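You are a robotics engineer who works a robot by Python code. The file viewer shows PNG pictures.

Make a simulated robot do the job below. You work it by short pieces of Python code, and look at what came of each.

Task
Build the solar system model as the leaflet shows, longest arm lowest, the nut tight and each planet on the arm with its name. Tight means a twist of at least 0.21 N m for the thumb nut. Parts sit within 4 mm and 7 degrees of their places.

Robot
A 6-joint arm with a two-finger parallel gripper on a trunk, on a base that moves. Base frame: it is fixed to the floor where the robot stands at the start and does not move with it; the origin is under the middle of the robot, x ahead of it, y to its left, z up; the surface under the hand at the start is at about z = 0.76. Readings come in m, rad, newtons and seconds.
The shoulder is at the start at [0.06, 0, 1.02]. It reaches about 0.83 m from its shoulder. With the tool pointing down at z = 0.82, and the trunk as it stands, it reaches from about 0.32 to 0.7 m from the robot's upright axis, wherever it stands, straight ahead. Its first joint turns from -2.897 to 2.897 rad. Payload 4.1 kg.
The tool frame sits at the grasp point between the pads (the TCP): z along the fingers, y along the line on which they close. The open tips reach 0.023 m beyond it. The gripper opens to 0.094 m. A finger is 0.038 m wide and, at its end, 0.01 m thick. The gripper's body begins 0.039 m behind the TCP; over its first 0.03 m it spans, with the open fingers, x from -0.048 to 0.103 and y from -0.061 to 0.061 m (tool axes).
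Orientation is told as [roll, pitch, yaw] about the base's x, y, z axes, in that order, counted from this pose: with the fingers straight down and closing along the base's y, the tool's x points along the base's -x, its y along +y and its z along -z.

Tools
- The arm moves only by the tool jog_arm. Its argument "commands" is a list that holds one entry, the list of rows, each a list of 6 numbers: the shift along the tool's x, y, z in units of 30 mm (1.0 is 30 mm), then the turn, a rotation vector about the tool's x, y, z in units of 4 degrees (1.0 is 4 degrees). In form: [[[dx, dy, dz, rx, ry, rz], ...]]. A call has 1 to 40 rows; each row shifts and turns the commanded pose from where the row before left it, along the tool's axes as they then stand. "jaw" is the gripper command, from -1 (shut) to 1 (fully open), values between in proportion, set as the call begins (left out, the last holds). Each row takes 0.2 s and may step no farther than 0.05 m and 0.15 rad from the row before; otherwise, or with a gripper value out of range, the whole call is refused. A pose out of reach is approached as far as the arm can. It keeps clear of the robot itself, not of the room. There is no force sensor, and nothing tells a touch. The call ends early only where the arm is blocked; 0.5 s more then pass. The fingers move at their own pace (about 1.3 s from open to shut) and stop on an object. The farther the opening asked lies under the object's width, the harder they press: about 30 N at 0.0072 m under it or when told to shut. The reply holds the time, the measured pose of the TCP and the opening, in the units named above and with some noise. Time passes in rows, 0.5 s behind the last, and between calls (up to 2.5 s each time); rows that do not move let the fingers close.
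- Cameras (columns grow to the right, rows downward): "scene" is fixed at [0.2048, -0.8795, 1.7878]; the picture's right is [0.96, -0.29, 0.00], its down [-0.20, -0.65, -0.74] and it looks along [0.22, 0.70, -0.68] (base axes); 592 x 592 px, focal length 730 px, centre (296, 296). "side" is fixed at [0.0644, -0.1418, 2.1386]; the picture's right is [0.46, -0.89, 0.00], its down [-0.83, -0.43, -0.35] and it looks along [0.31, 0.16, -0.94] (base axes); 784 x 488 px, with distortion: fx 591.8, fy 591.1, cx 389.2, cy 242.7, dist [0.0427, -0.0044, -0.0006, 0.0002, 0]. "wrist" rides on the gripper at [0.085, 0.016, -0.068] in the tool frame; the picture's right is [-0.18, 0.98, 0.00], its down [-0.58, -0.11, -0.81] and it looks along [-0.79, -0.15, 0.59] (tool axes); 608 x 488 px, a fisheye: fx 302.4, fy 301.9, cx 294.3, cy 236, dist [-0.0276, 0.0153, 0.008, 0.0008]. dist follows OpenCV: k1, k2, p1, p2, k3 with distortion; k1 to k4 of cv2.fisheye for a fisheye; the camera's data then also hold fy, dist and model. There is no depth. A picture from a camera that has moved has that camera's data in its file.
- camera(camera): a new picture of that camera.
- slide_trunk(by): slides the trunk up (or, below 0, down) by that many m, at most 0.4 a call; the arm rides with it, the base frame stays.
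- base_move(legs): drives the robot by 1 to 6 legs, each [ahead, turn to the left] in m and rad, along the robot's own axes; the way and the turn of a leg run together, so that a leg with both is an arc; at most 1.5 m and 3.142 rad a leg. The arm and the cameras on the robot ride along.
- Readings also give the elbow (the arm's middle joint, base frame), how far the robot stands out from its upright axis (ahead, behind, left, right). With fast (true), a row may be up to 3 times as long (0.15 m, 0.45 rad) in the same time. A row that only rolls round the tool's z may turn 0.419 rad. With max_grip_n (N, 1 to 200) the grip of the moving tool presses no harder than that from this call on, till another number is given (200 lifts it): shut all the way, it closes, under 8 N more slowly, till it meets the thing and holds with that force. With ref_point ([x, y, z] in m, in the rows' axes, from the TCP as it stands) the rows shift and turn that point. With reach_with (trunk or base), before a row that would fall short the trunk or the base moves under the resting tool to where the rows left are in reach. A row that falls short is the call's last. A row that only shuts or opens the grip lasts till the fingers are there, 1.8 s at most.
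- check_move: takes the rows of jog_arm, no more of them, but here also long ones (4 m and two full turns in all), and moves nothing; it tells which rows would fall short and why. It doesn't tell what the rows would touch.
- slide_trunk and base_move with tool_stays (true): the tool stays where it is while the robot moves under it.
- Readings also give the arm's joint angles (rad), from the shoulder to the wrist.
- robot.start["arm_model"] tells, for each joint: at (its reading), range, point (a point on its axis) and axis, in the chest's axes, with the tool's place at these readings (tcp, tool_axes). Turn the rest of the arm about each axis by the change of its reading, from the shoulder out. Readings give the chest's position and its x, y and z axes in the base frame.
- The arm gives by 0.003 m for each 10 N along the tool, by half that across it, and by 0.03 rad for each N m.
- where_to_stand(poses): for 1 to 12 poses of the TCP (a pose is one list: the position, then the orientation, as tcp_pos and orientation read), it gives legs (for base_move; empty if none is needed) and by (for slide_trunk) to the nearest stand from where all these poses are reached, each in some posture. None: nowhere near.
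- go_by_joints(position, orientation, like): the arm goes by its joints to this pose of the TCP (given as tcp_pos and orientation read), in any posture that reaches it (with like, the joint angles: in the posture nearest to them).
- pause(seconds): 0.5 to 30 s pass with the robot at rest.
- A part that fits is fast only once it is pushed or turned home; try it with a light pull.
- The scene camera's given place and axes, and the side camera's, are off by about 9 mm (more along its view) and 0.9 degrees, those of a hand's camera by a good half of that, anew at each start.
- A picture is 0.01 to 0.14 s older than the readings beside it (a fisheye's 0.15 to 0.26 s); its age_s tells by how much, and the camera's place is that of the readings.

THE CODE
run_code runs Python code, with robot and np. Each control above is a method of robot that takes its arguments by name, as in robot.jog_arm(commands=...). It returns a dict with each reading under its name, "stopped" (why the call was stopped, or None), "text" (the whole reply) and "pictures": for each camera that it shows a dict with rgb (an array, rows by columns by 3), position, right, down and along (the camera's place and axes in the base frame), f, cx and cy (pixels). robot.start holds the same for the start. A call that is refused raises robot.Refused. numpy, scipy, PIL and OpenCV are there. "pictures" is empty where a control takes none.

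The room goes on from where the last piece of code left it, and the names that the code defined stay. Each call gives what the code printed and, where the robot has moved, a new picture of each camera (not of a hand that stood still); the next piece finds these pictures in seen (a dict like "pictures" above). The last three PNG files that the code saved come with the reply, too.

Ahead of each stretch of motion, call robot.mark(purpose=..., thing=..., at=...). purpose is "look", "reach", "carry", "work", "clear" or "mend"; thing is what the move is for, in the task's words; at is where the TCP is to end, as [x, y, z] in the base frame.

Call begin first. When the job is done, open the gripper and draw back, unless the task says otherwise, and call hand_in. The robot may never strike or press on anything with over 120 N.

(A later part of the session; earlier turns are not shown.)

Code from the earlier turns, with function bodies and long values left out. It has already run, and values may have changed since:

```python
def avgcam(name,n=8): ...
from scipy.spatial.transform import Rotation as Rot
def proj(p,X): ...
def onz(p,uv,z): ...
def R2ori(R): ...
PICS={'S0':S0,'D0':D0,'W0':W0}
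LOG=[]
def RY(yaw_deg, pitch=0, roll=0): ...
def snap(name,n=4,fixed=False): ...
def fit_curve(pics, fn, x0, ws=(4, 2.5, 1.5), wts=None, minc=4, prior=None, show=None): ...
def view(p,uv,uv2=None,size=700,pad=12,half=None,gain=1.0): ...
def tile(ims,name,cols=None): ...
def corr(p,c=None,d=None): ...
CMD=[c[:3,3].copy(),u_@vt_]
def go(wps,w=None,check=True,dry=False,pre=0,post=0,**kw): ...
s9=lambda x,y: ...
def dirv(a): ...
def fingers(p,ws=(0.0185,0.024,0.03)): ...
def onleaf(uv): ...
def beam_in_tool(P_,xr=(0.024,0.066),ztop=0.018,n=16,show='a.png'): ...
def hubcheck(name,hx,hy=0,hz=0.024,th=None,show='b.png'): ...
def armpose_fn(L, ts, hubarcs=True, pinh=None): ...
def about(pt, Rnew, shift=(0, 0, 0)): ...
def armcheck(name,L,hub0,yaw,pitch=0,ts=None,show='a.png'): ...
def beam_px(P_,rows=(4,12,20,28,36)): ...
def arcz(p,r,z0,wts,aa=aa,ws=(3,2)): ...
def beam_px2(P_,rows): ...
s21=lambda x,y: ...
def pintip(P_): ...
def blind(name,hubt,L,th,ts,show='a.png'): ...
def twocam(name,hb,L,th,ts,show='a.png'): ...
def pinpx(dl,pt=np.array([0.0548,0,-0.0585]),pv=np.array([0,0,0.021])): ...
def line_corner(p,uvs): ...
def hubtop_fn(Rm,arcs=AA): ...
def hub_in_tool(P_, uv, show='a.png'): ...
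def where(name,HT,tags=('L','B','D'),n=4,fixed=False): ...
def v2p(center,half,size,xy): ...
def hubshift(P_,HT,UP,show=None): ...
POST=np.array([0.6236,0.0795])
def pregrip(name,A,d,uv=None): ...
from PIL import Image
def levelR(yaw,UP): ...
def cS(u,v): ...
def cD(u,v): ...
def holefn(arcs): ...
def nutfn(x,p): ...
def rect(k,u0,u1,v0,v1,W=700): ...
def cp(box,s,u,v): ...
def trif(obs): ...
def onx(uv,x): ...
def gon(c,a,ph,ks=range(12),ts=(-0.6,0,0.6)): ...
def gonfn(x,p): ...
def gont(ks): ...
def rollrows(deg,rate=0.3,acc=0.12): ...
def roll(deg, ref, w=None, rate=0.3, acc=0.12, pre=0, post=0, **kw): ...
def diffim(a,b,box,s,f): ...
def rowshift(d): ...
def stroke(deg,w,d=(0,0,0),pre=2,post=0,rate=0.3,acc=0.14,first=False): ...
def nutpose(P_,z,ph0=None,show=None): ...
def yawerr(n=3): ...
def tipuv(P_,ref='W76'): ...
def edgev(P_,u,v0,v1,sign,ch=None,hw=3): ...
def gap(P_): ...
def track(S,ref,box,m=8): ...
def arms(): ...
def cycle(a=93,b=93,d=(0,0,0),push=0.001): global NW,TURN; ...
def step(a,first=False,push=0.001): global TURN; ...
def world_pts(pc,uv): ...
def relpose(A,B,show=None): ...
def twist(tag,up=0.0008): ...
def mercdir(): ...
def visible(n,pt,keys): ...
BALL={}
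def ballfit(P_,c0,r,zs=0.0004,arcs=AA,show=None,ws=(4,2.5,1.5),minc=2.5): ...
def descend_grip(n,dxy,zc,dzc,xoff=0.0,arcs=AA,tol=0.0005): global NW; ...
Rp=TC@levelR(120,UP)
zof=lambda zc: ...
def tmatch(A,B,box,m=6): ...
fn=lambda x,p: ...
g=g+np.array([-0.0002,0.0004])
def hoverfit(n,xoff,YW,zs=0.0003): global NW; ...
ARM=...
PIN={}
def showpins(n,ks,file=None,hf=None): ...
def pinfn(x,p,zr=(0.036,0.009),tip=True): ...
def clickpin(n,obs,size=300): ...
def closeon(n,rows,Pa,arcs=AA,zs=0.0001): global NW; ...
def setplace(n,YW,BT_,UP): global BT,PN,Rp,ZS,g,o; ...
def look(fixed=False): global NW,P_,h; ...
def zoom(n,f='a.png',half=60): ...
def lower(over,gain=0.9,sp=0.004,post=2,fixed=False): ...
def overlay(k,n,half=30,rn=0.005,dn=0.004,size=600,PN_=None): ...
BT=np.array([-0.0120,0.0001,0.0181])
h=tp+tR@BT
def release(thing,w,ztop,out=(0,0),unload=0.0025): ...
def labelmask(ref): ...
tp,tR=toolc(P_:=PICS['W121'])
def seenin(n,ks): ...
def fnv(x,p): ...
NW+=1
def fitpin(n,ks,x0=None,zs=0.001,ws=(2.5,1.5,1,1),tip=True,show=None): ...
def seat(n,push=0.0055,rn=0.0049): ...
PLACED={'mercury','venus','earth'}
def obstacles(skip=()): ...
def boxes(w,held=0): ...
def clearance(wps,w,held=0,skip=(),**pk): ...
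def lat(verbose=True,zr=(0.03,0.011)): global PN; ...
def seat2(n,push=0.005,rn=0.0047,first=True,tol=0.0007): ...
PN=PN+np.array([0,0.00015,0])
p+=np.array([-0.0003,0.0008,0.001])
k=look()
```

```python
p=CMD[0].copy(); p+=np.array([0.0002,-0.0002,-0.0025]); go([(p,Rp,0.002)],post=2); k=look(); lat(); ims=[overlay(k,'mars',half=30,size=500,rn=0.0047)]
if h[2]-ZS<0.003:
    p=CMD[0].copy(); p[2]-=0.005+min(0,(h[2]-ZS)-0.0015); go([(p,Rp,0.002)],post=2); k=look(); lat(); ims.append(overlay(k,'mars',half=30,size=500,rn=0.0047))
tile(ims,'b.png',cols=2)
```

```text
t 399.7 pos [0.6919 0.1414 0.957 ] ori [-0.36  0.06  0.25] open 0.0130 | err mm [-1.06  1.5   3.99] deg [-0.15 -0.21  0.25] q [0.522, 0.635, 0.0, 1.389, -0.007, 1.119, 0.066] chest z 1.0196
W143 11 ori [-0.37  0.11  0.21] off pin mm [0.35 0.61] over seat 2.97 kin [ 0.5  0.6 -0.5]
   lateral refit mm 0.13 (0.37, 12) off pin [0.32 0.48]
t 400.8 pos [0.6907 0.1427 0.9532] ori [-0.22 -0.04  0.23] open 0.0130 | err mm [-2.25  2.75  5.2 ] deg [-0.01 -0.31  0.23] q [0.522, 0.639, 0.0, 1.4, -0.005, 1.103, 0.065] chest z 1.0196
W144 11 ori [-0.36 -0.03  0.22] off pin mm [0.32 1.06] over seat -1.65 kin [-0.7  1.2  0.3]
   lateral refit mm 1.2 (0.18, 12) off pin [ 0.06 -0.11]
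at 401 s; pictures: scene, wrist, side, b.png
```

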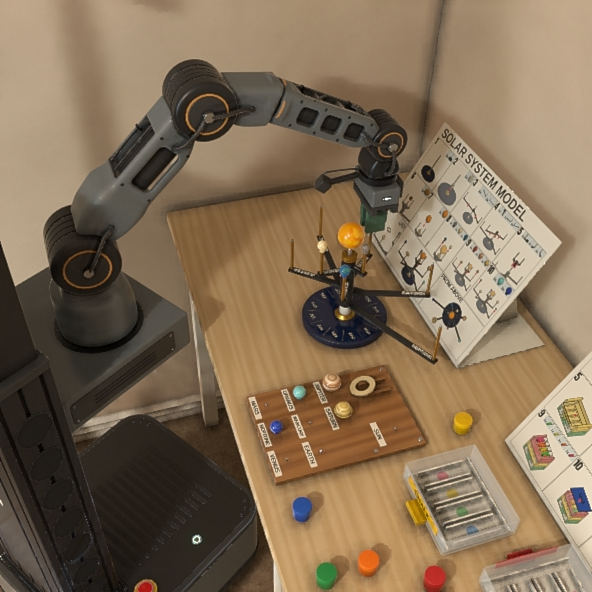

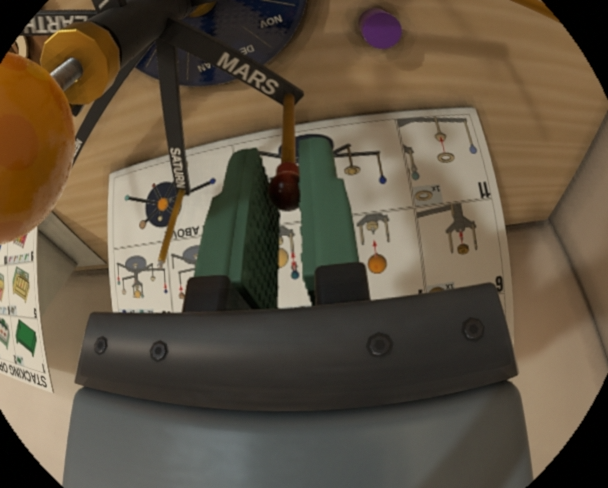

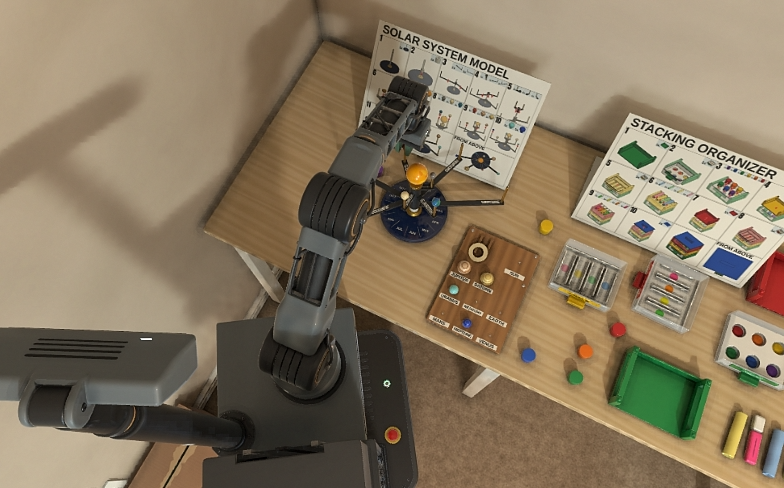

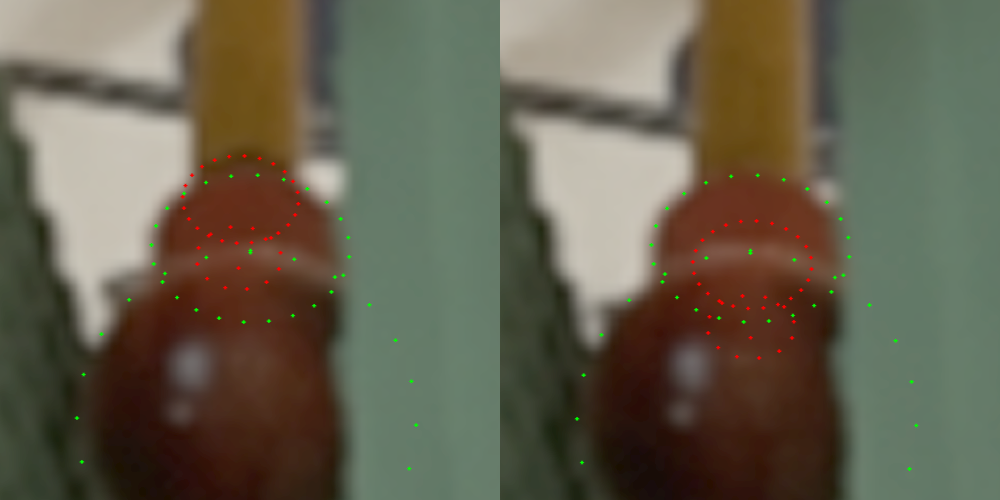

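```python
ims=[]
for k in ['W139','W140','W142','W143','W144']:
    pc=corr(PICS[k]); P=PIN['mars']; base=P-[0,0,ARM['mars'][3]-0.002]
    pts=np.vstack([base,base+[0,0,0.005],base+[0,0,0.01]]); ims.append(view(pc,proj(pc,pts),size=380,half=22,gain=1.5))
for k in ['W139','W140','W142','W143','W144']:
    pc=corr(PICS[k]); P=PIN['saturn']; ims.append(view(pc,proj(pc,np.array([P,P-[0,0,0.005]])),size=380,half=22,gain=1.2))
tile(ims,'a.png',cols=5)
S=avgcam('scene',4)[0]; D=avgcam('side',4)[0]
ims=[]
for n in ['neptune','jupiter','saturn','uranus']:
    for P0,P1 in ((PICS['S139'],S),):
        pc=corr(P0); uv=proj(pc,PIN[n][None])
        ims+= [view(P0,uv,size=300,half=12),view(P1,uv,size=300,half=12)]
tile(ims,'b.png',cols=4)
```

```text
at 401 s; pictures: a.png, b.png
```

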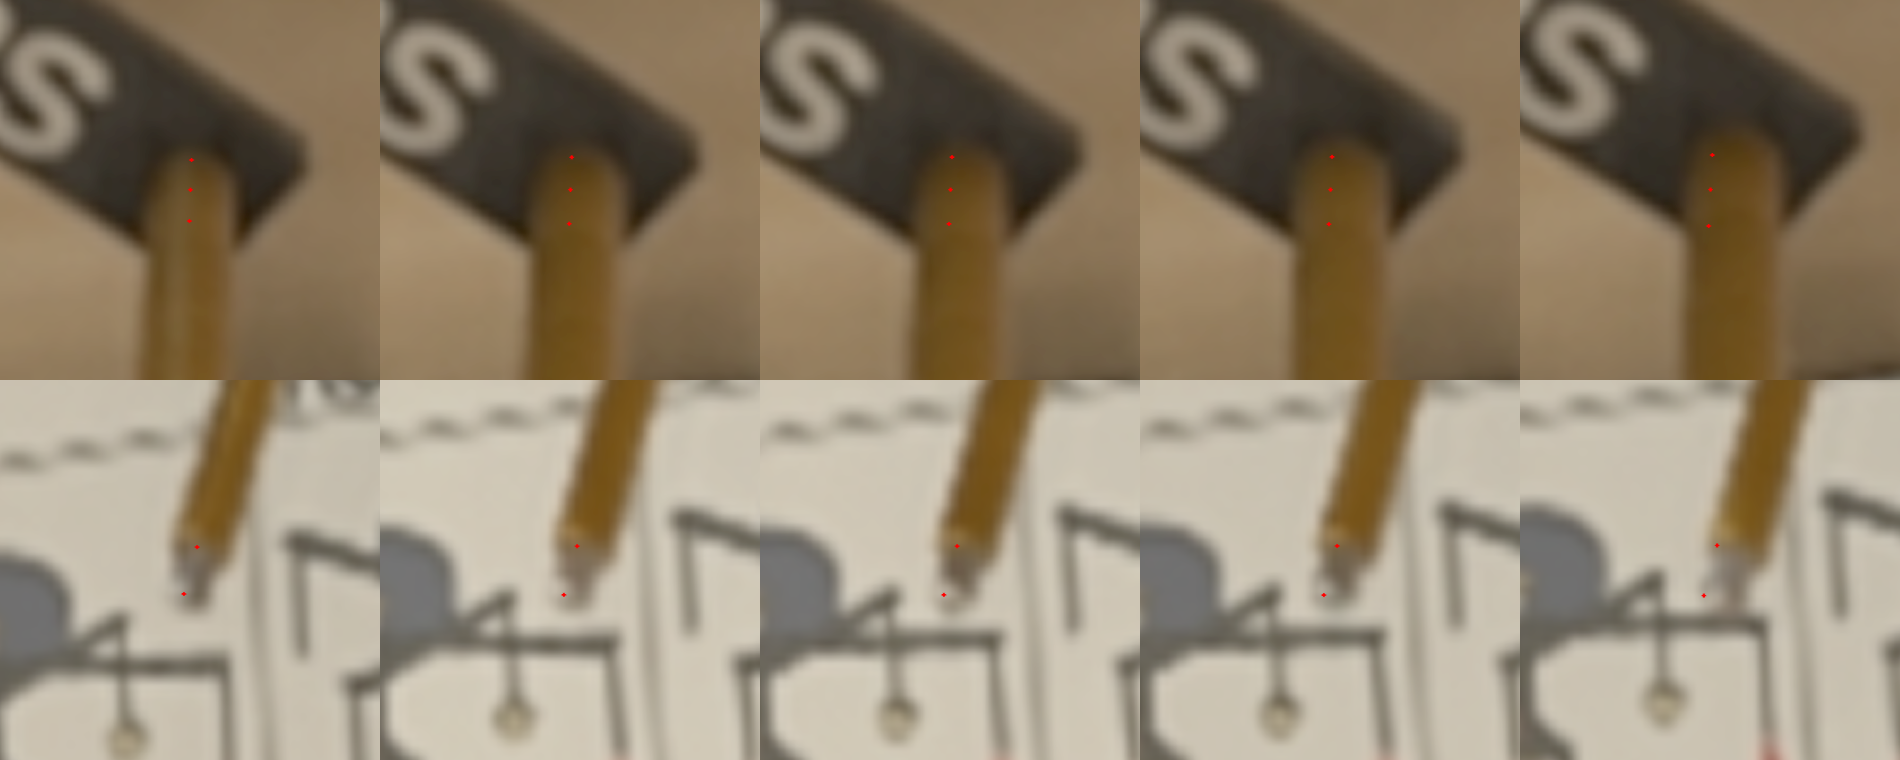

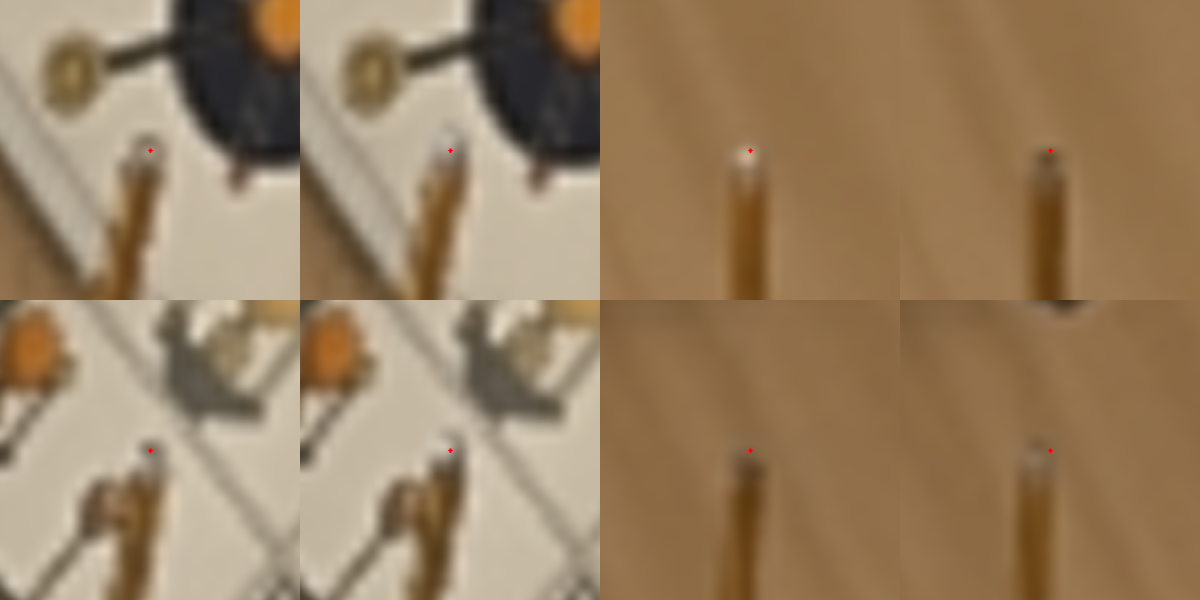

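```python
release('Mars',0.028,0.985,out=(0.0,0.001)); PLACED.add('mars')
b=BALL['jupiter']; YW=75
wps=[(np.array([0.688,0.138,1.045]),None,0.035,0.03),(np.array([0.56,0.03,1.045]),RY(40),0.04,0.05),(np.array([b[0],b[1]+0.002,0.92]),RY(YW),0.04,0.04),(np.array([b[0],b[1],0.845]),RY(YW),0.02)]
clearance(wps,0.044)
```

```text
t 403.4 pos [0.6897 0.1421 0.9892] ori [-0.29 -0.1   0.34] open 0.0281 | err mm [-3.24  1.12  4.23] deg [-0.08 -0.38  0.34] q [0.518, 0.595, 0.0, 1.361, -0.005, 1.183, 0.068] chest z 1.0195
19 rows; nearest: [((0.0216, 18), ('finger', 'jupiter on board')), ((0.0249, 0), ('finger', 'mars')), ((0.0279, 5), ('finger', 'sun')), ((0.032, 10), ('finger', 'earth')), ((0.0449, 0), ('body', 'sun')), ((0.0495, 9), ('finger', 'venus'))]
at 403 s; pictures: scene, wrist, side
```

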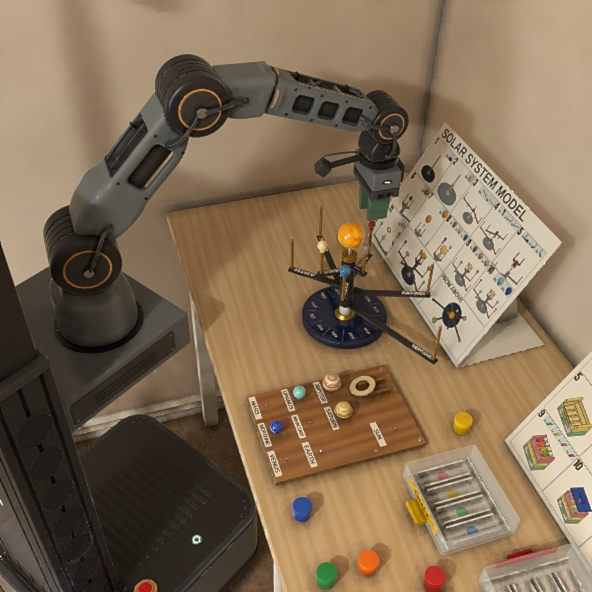

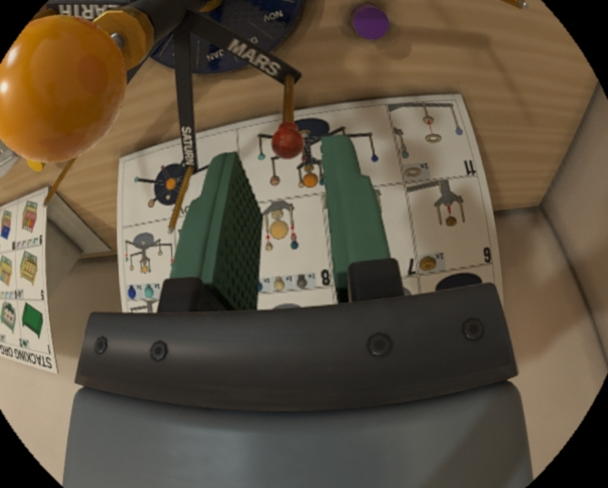

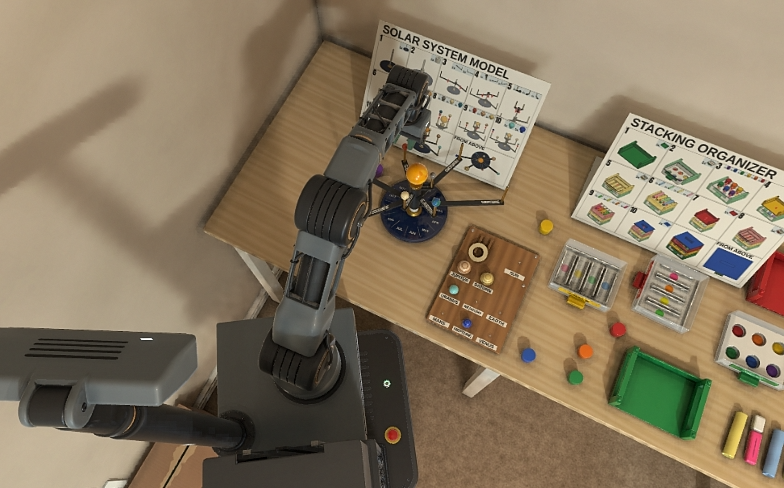

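```python
k='W%d'%NW; NW+=1; snap(k,6,fixed=True); print(k)
S1,D1=PICS['S'+k[1:]],PICS['D'+k[1:]]
def shifts(ref,cur,pts,hw=7,m=4):
    pc=corr(ref); out=[]
    for nm,P in pts:
        uv=proj(pc,P[None])[0]; u,v=np.round(uv).astype(int); t=track(cur,ref,(u-hw,v-hw,u+hw+1,v+hw+1),m)
        a=onz(pc,uv,P[2]); b=onz(pc,uv+t[:2],P[2]); d=(np.ravel(b)-np.ravel(a))[:2]; rr=P[:2]-POST
        out.append((nm,np.round(d*1000,1).tolist(),'rot',round(np.degrees(np.cross(rr,d)/(rr@rr)),2),t[2]))
    return out
pts=[('dial%d'%a,np.array([*(POST+0.056*dirv(a)),0.772])) for a in (120,150,180,210,240,270,300)]+[(n,PIN[n]-[0,0,ARM[n][3]]) for n in ('neptune','uranus','jupiter','saturn')]
for o_ in shifts(PICS['S139'],S1,pts): print('S',o_)
for o_ in shifts(PICS['D139'],D1,pts[1:8]): print('D',o_)
```

```text
W145
S ('dial120', [0.0, 0.0], 'rot', np.float64(-0.0), 0.99)
S ('dial150', [0.0, 0.0], 'rot', np.float64(-0.0), 1.0)
S ('dial180', [0.0, 0.0], 'rot', np.float64(-0.0), 1.0)
S ('dial210', [0.0, 0.0], 'rot', np.float64(0.0), 1.0)
S ('dial240', [0.0, 0.0], 'rot', np.float64(0.0), 1.0)
S ('dial270', [0.0, 0.0], 'rot', np.float64(0.0), 1.0)
S ('dial300', [0.0, 0.0], 'rot', np.float64(0.0), 0.99)
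S ('neptune', [1.5, 0.5], 'rot', np.float64(0.41), 0.96)
S ('uranus', [-1.0, -0.6], 'rot', np.float64(0.3), 0.95)
S ('jupiter', [-0.8, -0.2], 'rot', np.float64(0.33), 0.96)
S ('saturn', [0.3, 0.7], 'rot', np.float64(0.26), 0.98)
D ('dial150', [0.0, 0.0], 'rot', np.float64(-0.0), 0.99)
D ('dial180', [0.0, 0.0], 'rot', np.float64(-0.0), 0.99)
D ('dial210', [0.0, 0.0], 'rot', np.float64(0.0), 1.0)
D ('dial240', [0.0, 0.0], 'rot', np.float64(0.0), 0.99)
D ('dial270', [0.1, -0.3], 'rot', np.float64(0.14), 0.94)
D ('dial300', [0.9, -0.3], 'rot', np.float64(0.66), 0.95)
D ('neptune', [1.5, 0.7], 'rot', np.float64(0.45), 0.95)
at 403 s; pictures: none, as the robot has not moved
```

```python
for r_,p_,R_,cp,cR in LOG:
    if 285<r_['time']<335:
        print(round(r_['time'],1),np.round(p_,4),'cmd yaw',round(np.degrees(R2ori(cR))[2],2),'act',round(np.degrees(R2ori(R_))[2],2),'open',r_['opening'],'q7',r_['joint angles'][-1])
```

```text
Traceback (most recent call last):
  File "code183", line 1, in <module>
    for r_,p_,R_,cp,cR in LOG:
        ^^^^^^^^^^^^^^
ValueError: not enough values to unpack (expected 5, got 3)
at 403 s; pictures: none, as the robot has not moved
```

```python
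for e in LOG:
    r_,p_,R_=e[:3]
    if 275<r_['time']<335:
        print(round(r_['time'],1),np.round(p_,4),'cmd yaw',round(np.degrees(R2ori(e[4]))[2],2) if len(e)>3 else None,'act',round(np.degrees(R2ori(R_))[2],2),'open',r_['opening'],'q7',r_['joint angles'][-1])
```

```text
276.0 [0.6247 0.0782 0.9444] cmd yaw 106.0 act 106.13 open 0.0274 q7 -1.911
277.1 [0.6242 0.0784 0.9436] cmd yaw 75.0 act 74.98 open 0.0274 q7 -1.372
280.4 [0.6245 0.0804 0.9444] cmd yaw 168.0 act 168.09 open 0.0358 q7 -2.986
282.8 [0.624  0.0785 0.9429] cmd yaw 137.0 act 137.42 open 0.027 q7 -2.454
284.0 [0.624  0.0786 0.9423] cmd yaw 106.0 act 106.28 open 0.027 q7 -1.916
285.2 [0.6234 0.0793 0.9434] cmd yaw 75.0 act 75.04 open 0.027 q7 -1.368
288.4 [0.6242 0.079  0.9427] cmd yaw 168.0 act 168.24 open 0.036 q7 -2.997
290.9 [0.6242 0.079  0.9428] cmd yaw 137.0 act 136.86 open 0.027 q7 -2.449
292.0 [0.6239 0.0787 0.9427] cmd yaw 106.0 act 106.09 open 0.027 q7 -1.911
293.1 [0.6245 0.0778 0.9423] cmd yaw 75.0 act 75.08 open 0.027 q7 -1.37
296.1 [0.6247 0.0783 0.9431] cmd yaw 168.0 act 168.31 open 0.036 q7 -2.995
298.5 [0.6246 0.0797 0.9424] cmd yaw 137.0 act 137.18 open 0.0271 q7 -2.454
299.6 [0.624  0.08   0.9433] cmd yaw 106.0 act 106.1 open 0.0271 q7 -1.911
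300.8 [0.6235 0.0784 0.9426] cmd yaw 75.0 act 75.24 open 0.0271 q7 -1.372
304.0 [0.6233 0.0792 0.9432] cmd yaw 168.0 act 168.42 open 0.0359 q7 -2.993
306.5 [0.6236 0.0797 0.9421] cmd yaw 137.0 act 136.91 open 0.027 q7 -2.445
307.6 [0.6236 0.0793 0.9433] cmd yaw 106.0 act 106.18 open 0.027 q7 -1.911
308.7 [0.6226 0.0802 0.943 ] cmd yaw 75.0 act 75.43 open 0.027 q7 -1.377
309.2 [0.6225 0.0802 0.9429] cmd yaw 75.0 act 75.37 open 0.027 q7 -1.375
310.6 [0.6225 0.0802 0.9429] cmd yaw 75.0 act 75.37 open 0.0361 q7 -1.375
312.8 [0.6244 0.0786 0.9409] cmd yaw 168.0 act 168.17 open 0.0361 q7 -2.995
315.2 [0.6245 0.0788 0.9406] cmd yaw 137.0 act 137.93 open 0.029 q7 -2.459
315.7 [0.6245 0.0789 0.9406] cmd yaw 137.0 act 137.87 open 0.0288 q7 -2.457
317.0 [0.6247 0.0809 0.9402] cmd yaw 137.0 act 137.22 open 0.0358 q7 -2.449
318.4 [0.6224 0.0802 0.9929] cmd yaw 137.0 act 137.26 open 0.0643 q7 -2.449
321.5 [ 0.6107 -0.2122  0.8554] cmd yaw 120.0 act 120.29 open 0.0643 q7 -2.714
323.0 [ 0.6131 -0.2117  0.8141] cmd yaw 120.0 act 120.33 open 0.0643 q7 -2.712
324.4 [ 0.6131 -0.2119  0.8141] cmd yaw 120.0 act 120.34 open 0.0459 q7 -2.714
328.3 [0.6234 0.0785 1.0032] cmd yaw 120.0 act 120.25 open 0.0459 q7 -2.159
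329.4 [0.6227 0.0785 0.992 ] cmd yaw 120.0 act 120.25 open 0.0459 q7 -2.157
330.0 [0.6249 0.0786 0.9927] cmd yaw 120.0 act 120.27 open 0.0459 q7 -2.159
331.3 [0.6239 0.0794 0.9851] cmd yaw 120.0 act 120.33 open 0.0459 q7 -2.155
332.2 [0.6239 0.0795 0.9851] cmd yaw 120.0 act 120.31 open 0.0459 q7 -2.154
333.3 [0.6239 0.0795 0.9851] cmd yaw 120.0 act 120.31 open 0.0459 q7 -2.154
at 403 s; pictures: none, as the robot has not moved
```

```python
Rz=Rot.from_euler('z',0.35,degrees=True).as_matrix()[:2,:2]
PIN0={n:P.copy() for n,P in PIN.items()}
for n in PIN: PIN[n]=np.append(POST+Rz@(PIN[n][:2]-POST),PIN[n][2])
robot.mark(purpose='reach',thing='Jupiter',at=[float(b[0]),float(b[1]),float(b[2]+0.0175)])
r=go(wps,w=0.044,post=2)
dxy=hoverfit('jupiter',0.0,YW)
```

```text
t 407.7 pos [ 0.534  -0.0985  0.847 ] ori [-0.17  0.19 75.02] open 0.0442 | err mm [-1.54 -1.41  1.96] deg [-0.23 -0.12  0.02] q [1.086, 0.539, 0.0, 1.948, -0.002, 0.651, -1.806] chest z 1.0195
W146 9 [ 0.5354 -0.0967  0.7917  0.016 ] (0.2, 40) vs [-0.16  0.35  0.03  0.12] move [0.99 1.26] z err 2.23
at 408 s; pictures: scene, wrist, side, b.png
```

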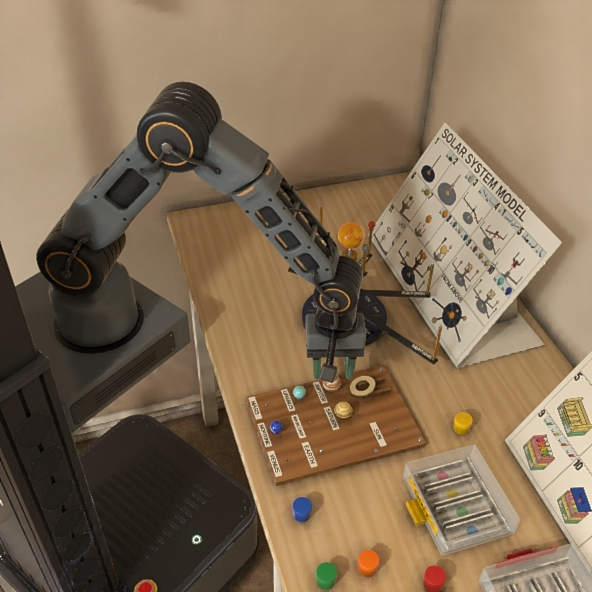

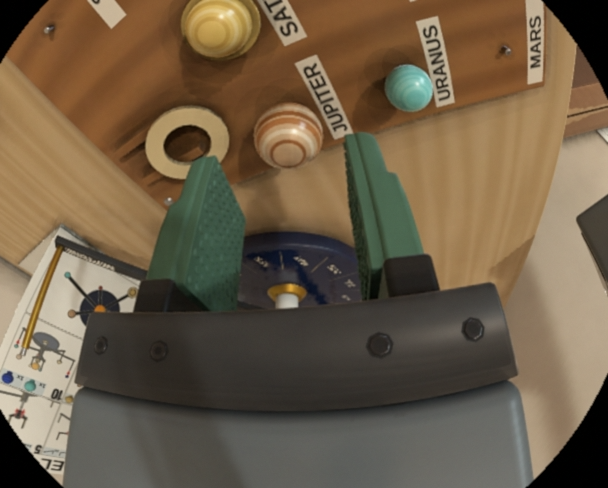

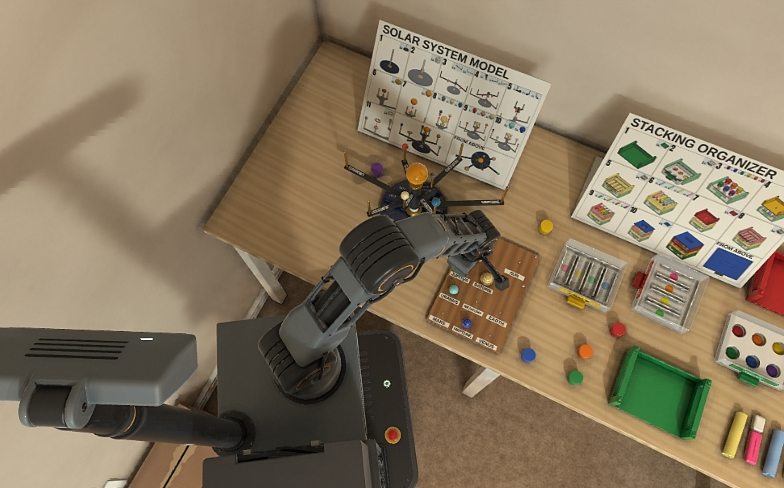

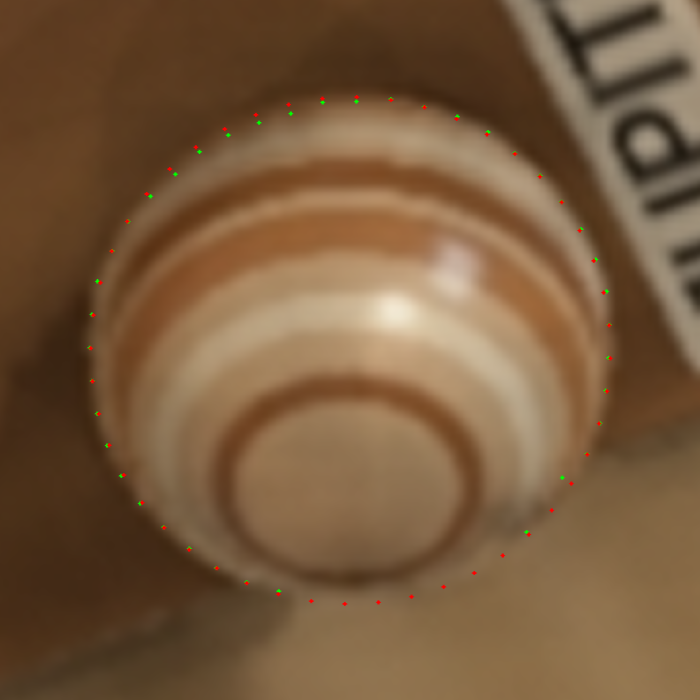

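```python
BALL['jupiter']=np.array([0.5354,-0.0969,0.7918,0.016])
rows,Pa,xa=descend_grip('jupiter',dxy,BALL['jupiter'][2]+0.0175,0.0025)
Pb,c0,x,UP=closeon('jupiter',rows,Pa,arcs=np.radians(np.r_[np.arange(50,310,7.5)])); print(UP)
```

```text
t 409.2 pos [ 0.5367 -0.0968  0.8084] ori [-0.27  0.13 75.04] open 0.0442 | err mm [ 0.17 -1.02  1.58] deg [-0.2  -0.23  0.04] q [1.08, 0.632, 0.0, 1.941, -0.002, 0.564, -1.801] chest z 1.0195
W147 6 expected [ 0.82  0.63 17.65] seen [ 0.44  0.6  18.54] (0.3, 47)
t 410.7 pos [ 0.5353 -0.0961  0.8106] ori [-0.17  0.18 75.03] open 0.0295 | err mm [-0.66 -0.4   3.78] deg [-0.22 -0.12  0.03] q [1.082, 0.628, 0.0, 1.944, -0.002, 0.564, -1.801] chest z 1.0195
W148 6 expected [ 0.38 -0.42 18.17] seen [-0.69  0.   19.22] (0.25, 31)
[ 0.0036 -0.0028 -1.    ]
at 411 s; pictures: scene, wrist, side, b.png, a.png
```

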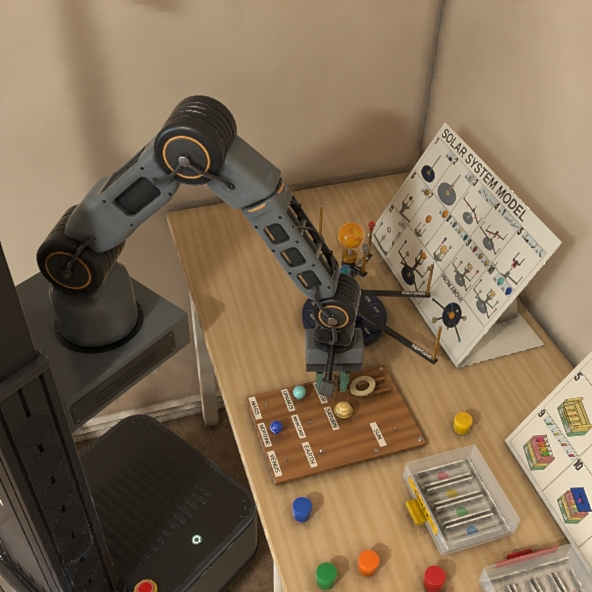

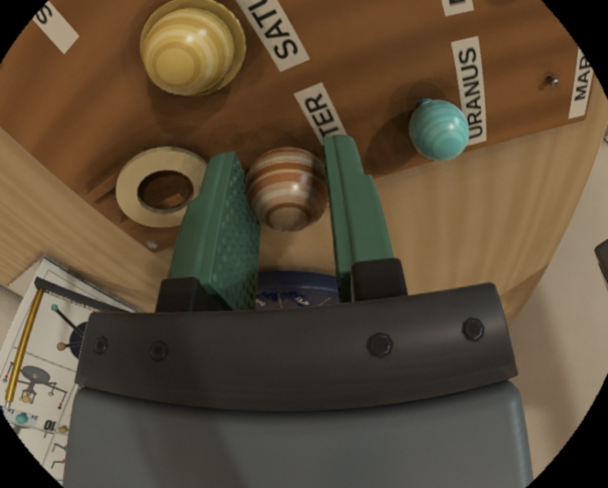

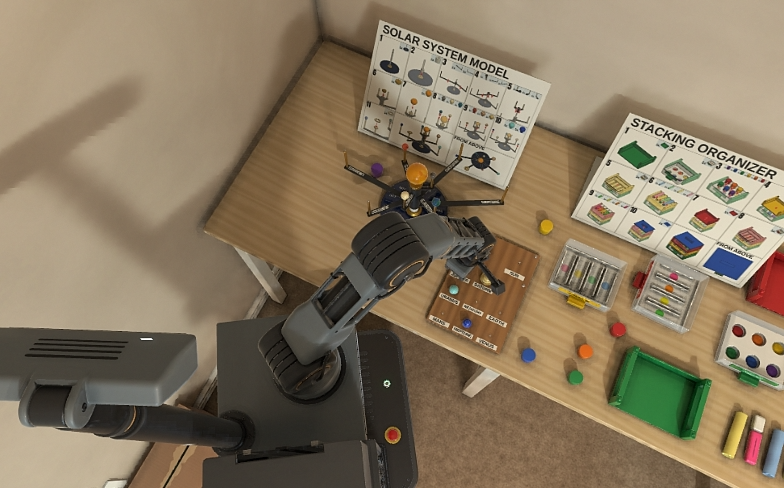

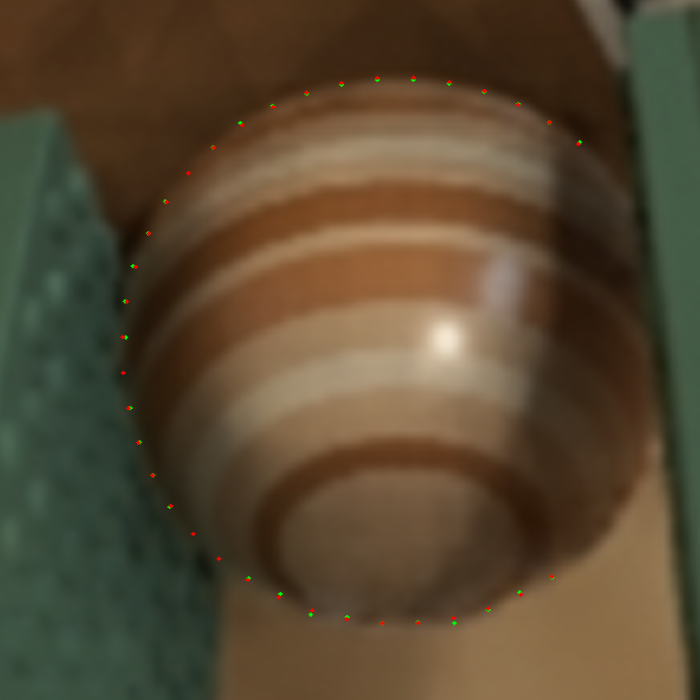

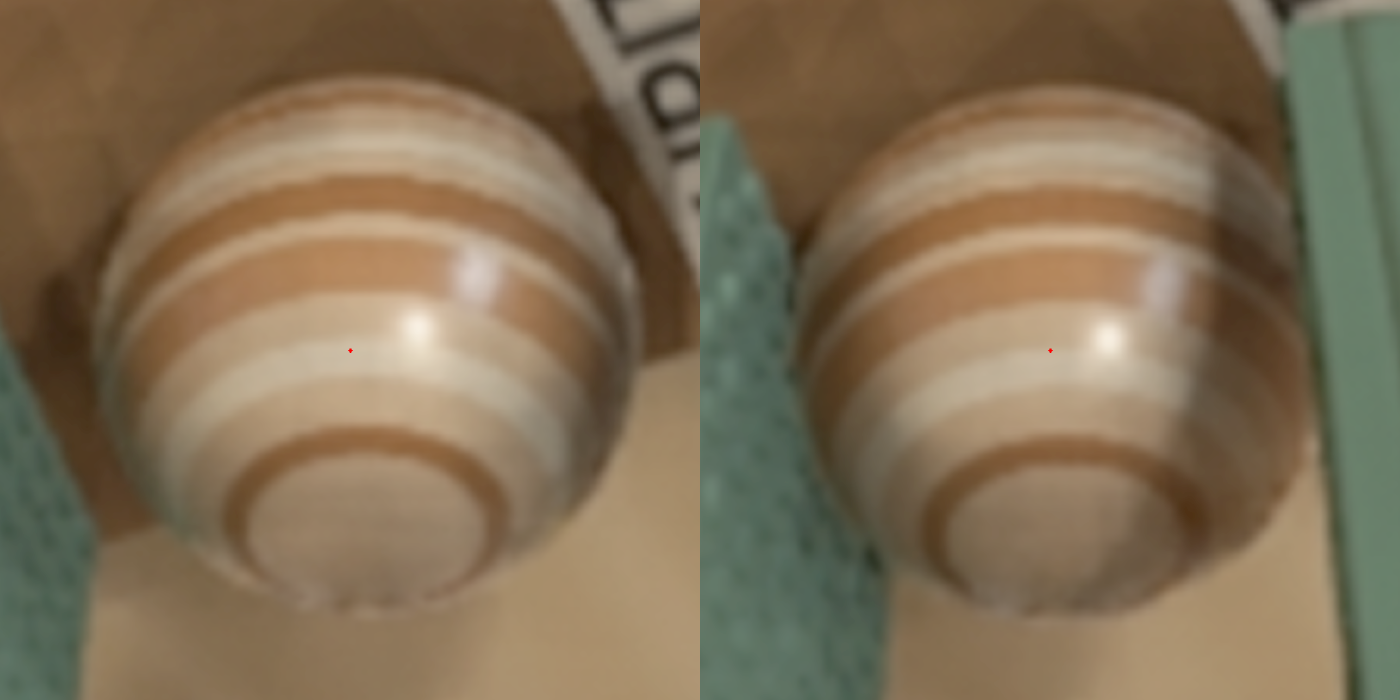

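```python
setplace('jupiter',0,[-0.0001,0.0,0.0186],UP)
p=CMD[0].copy(); zh=zof(ZS+0.016)-0.002
wps=[(p+[0,0,0.014],None,0.008,0.004),(p+[-0.008,0.01,0.10],None,0.035,0.04),(np.array([0.495,0.04,zh+0.018]),RY(30),0.04,0.05),(np.array([g[0]-0.012,g[1]-0.012,zh+0.010]),Rp,0.04,0.015),(np.array([g[0]+0.001,g[1],zh]),Rp,0.015)]
clearance(wps,0.0295,0.016,skip=('jupiter',)); go(wps,dry=True)
```

```text
18 rows; nearest: [((0.0178, 0), ('finger', 'uranus on board')), ((0.0221, 14), ('finger', 'venus')), ((0.0236, 1), ('finger', 'saturn on board')), ((0.0261, 1), ('held', 'saturn on board')), ((0.03, 14), ('held', 'venus')), ((0.0396, 17), ('box', 'sun'))]
CHECK 18 every row is in reach
at 411 s; pictures: scene, wrist, side
```

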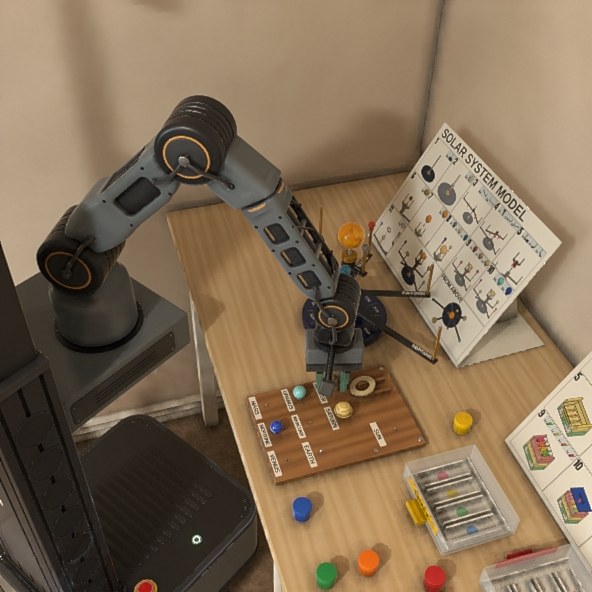

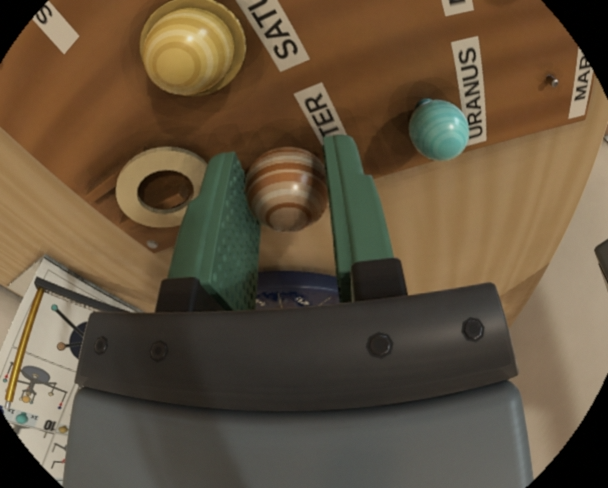

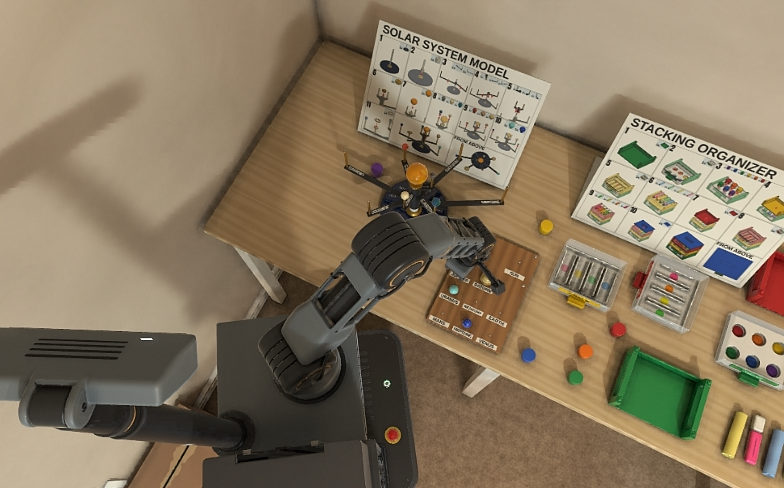

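```python
robot.mark(purpose='carry',thing='Jupiter',at=[float(g[0]),float(g[1]),float(zof(ZS))])
r=go(wps,post=2)
k=look(True); lat(); Image.fromarray(overlay(k,'jupiter',half=60,size=1000,rn=0.0047)).save('b.png')
x,q=ballfit(P_,BT,0.0158,zs=0.0001,arcs=np.radians(np.arange(50,310,7.5)),ws=(2.5,1.5,1.2),minc=1.5); print(np.round(x*1000,2),q)
```

```text
t 414.9 pos [0.5354 0.1565 0.9722] ori [0.   0.37 0.05] open 0.0295 | err mm [-2.44  0.08  1.94] deg [-0.04 -0.13  0.05] q [0.454, 0.168, 0.0, 2.046, 0.0, 0.934, 0.134] chest z 1.0195
W149 10 ori [ 0.03  0.34 -0.03] off pin mm [-1.86  0.23] over seat 16.64 kin [ 0.5 -0.2 -0.7]
   lateral refit mm 0.4 (0.19, 11) off pin [-1.95 -0.17]
[ 1.53  0.57 16.42] (0.13, 31)
at 415 s; pictures: scene, wrist, side, b.png
```

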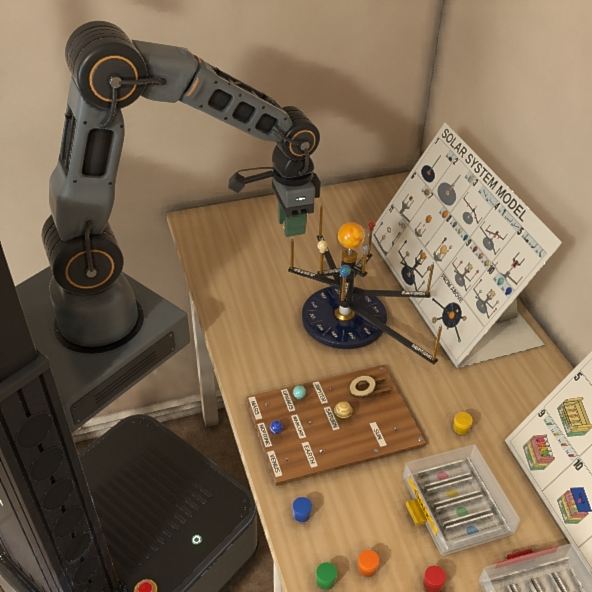

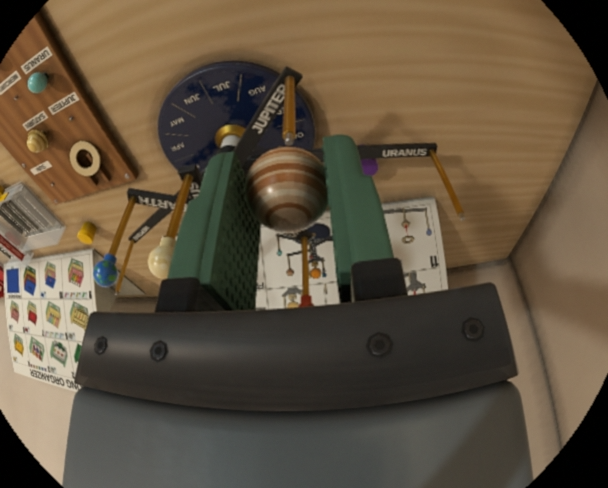

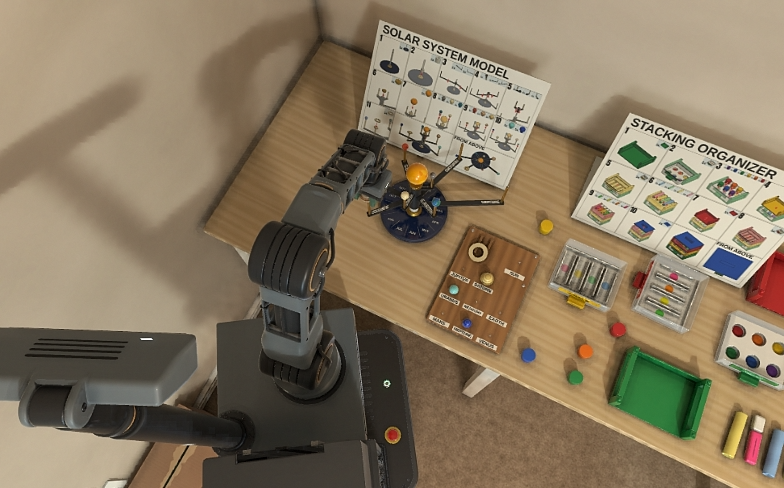

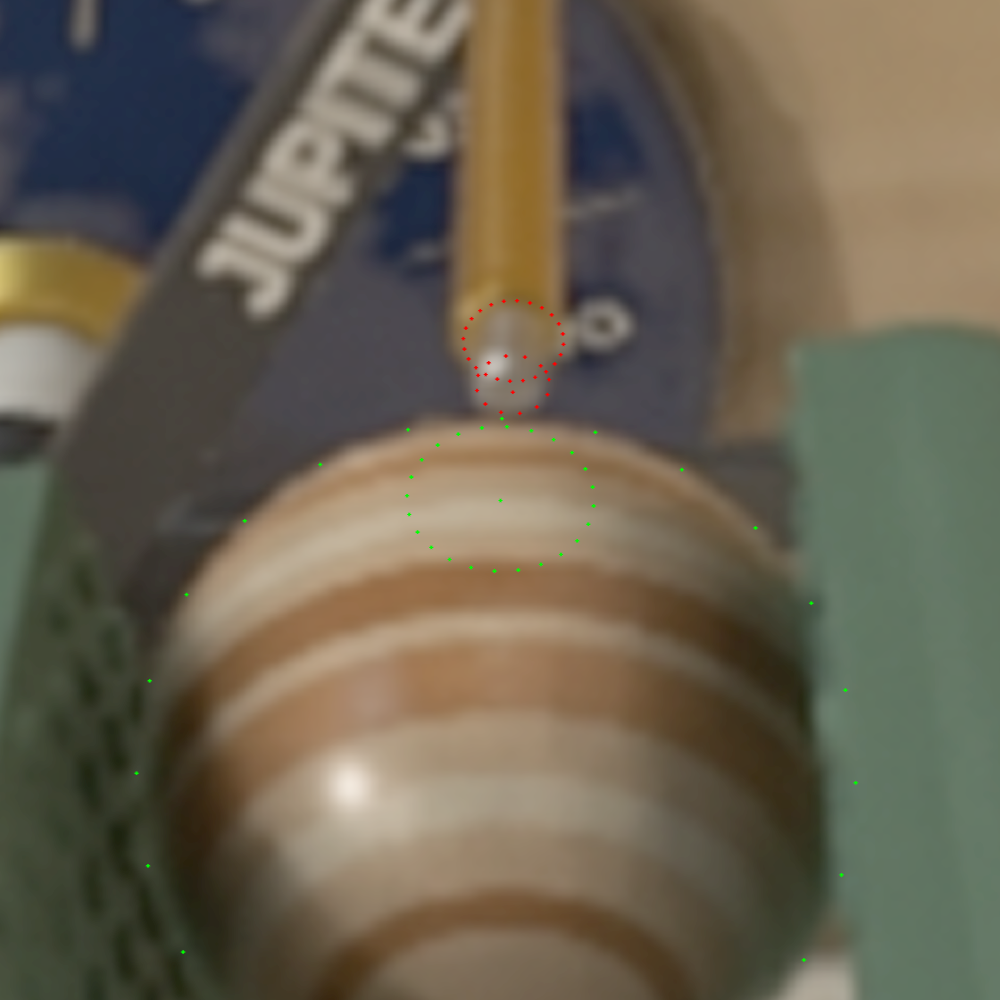

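```python
PN=PN+np.array([-0.0002,-0.0002,0]); 
def lower2(over,gain=0.9,sp=0.004):
    k=lower(over,gain,sp); lat(zr=ZR); return k
ZR=(0.036,0.018)
k=lower2(0.007); ims=[overlay(k,'jupiter',half=45,size=700,rn=0.0047)]
if np.linalg.norm(h[:2]-PN[:2])<0.0007:
    k=lower2(0.002,0.5,0.002); ims.append(overlay(k,'jupiter',half=45,size=700,rn=0.0047))
tile(ims,'b.png',cols=2)
```

```text
t 416.0 pos [0.5362 0.1562 0.9636] ori [-0.01  0.26  0.07] open 0.0295 | err mm [-3.17 -0.17  2.95] deg [-0.05 -0.24  0.07] q [0.457, 0.188, 0.0, 2.053, 0.0, 0.906, 0.131] chest z 1.0195
W150 9 ori [0.05 0.38 0.03] off pin mm [-0.52 -0.41] over seat 6.64 kin [0.1 0.  0.7]
   lateral refit mm 0.09 (0.38, 13) off pin [-0.54 -0.5 ]
at 416 s; pictures: scene, wrist, side, b.png
```

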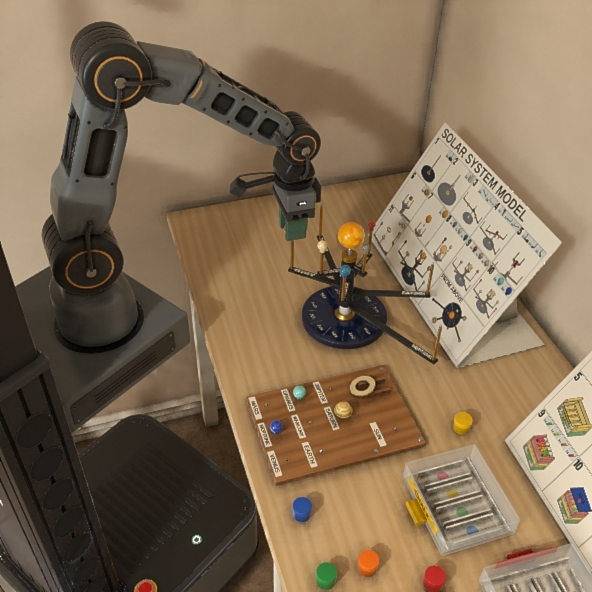

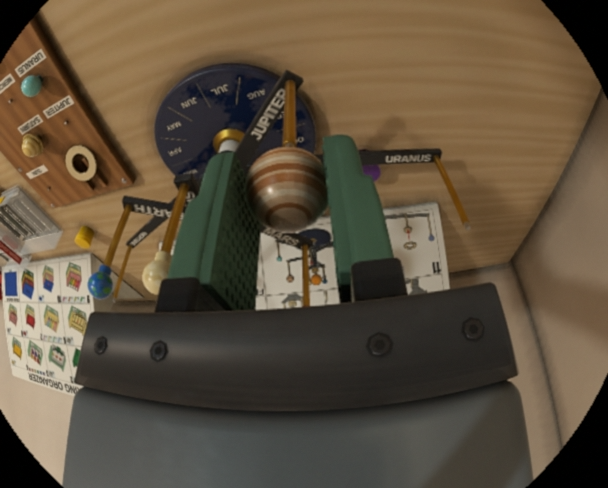

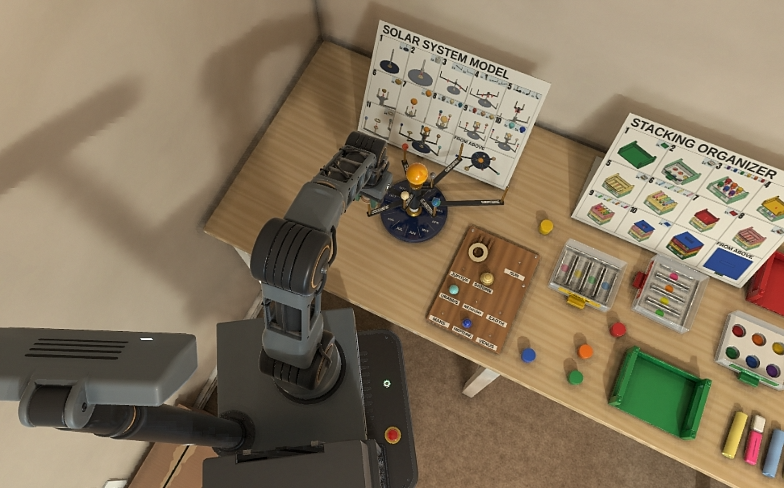

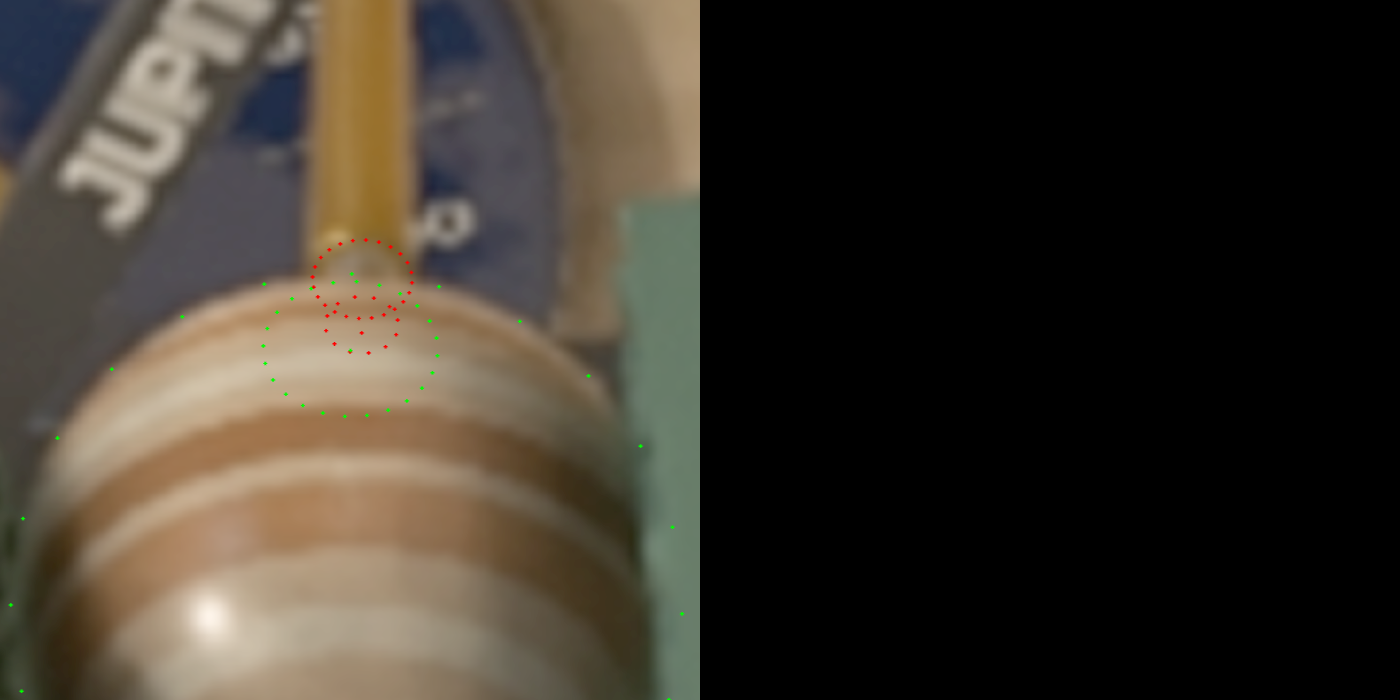

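```python
PN=PN+np.array([-0.0002,0,0])
k=lower2(0.002,0.7,0.002); ims=[overlay(k,'jupiter',half=45,size=700,rn=0.0047)]
tile(ims,'b.png',cols=2)
```

```text
t 417.1 pos [0.5372 0.1554 0.9584] ori [0.02 0.25 0.06] open 0.0295 | err mm [-2.39 -1.3   2.41] deg [-0.02 -0.26  0.06] q [0.456, 0.195, 0.0, 2.056, 0.002, 0.894, 0.133] chest z 1.0195
W151 9 ori [0.08 0.29 0.02] off pin mm [ 0.1  -0.35] over seat 2.82 kin [ 0.7 -0.9 -0.7]
   lateral refit mm -0.17 (0.18, 11) off pin [ 0.14 -0.18]
at 417 s; pictures: scene, wrist, side, b.png
```

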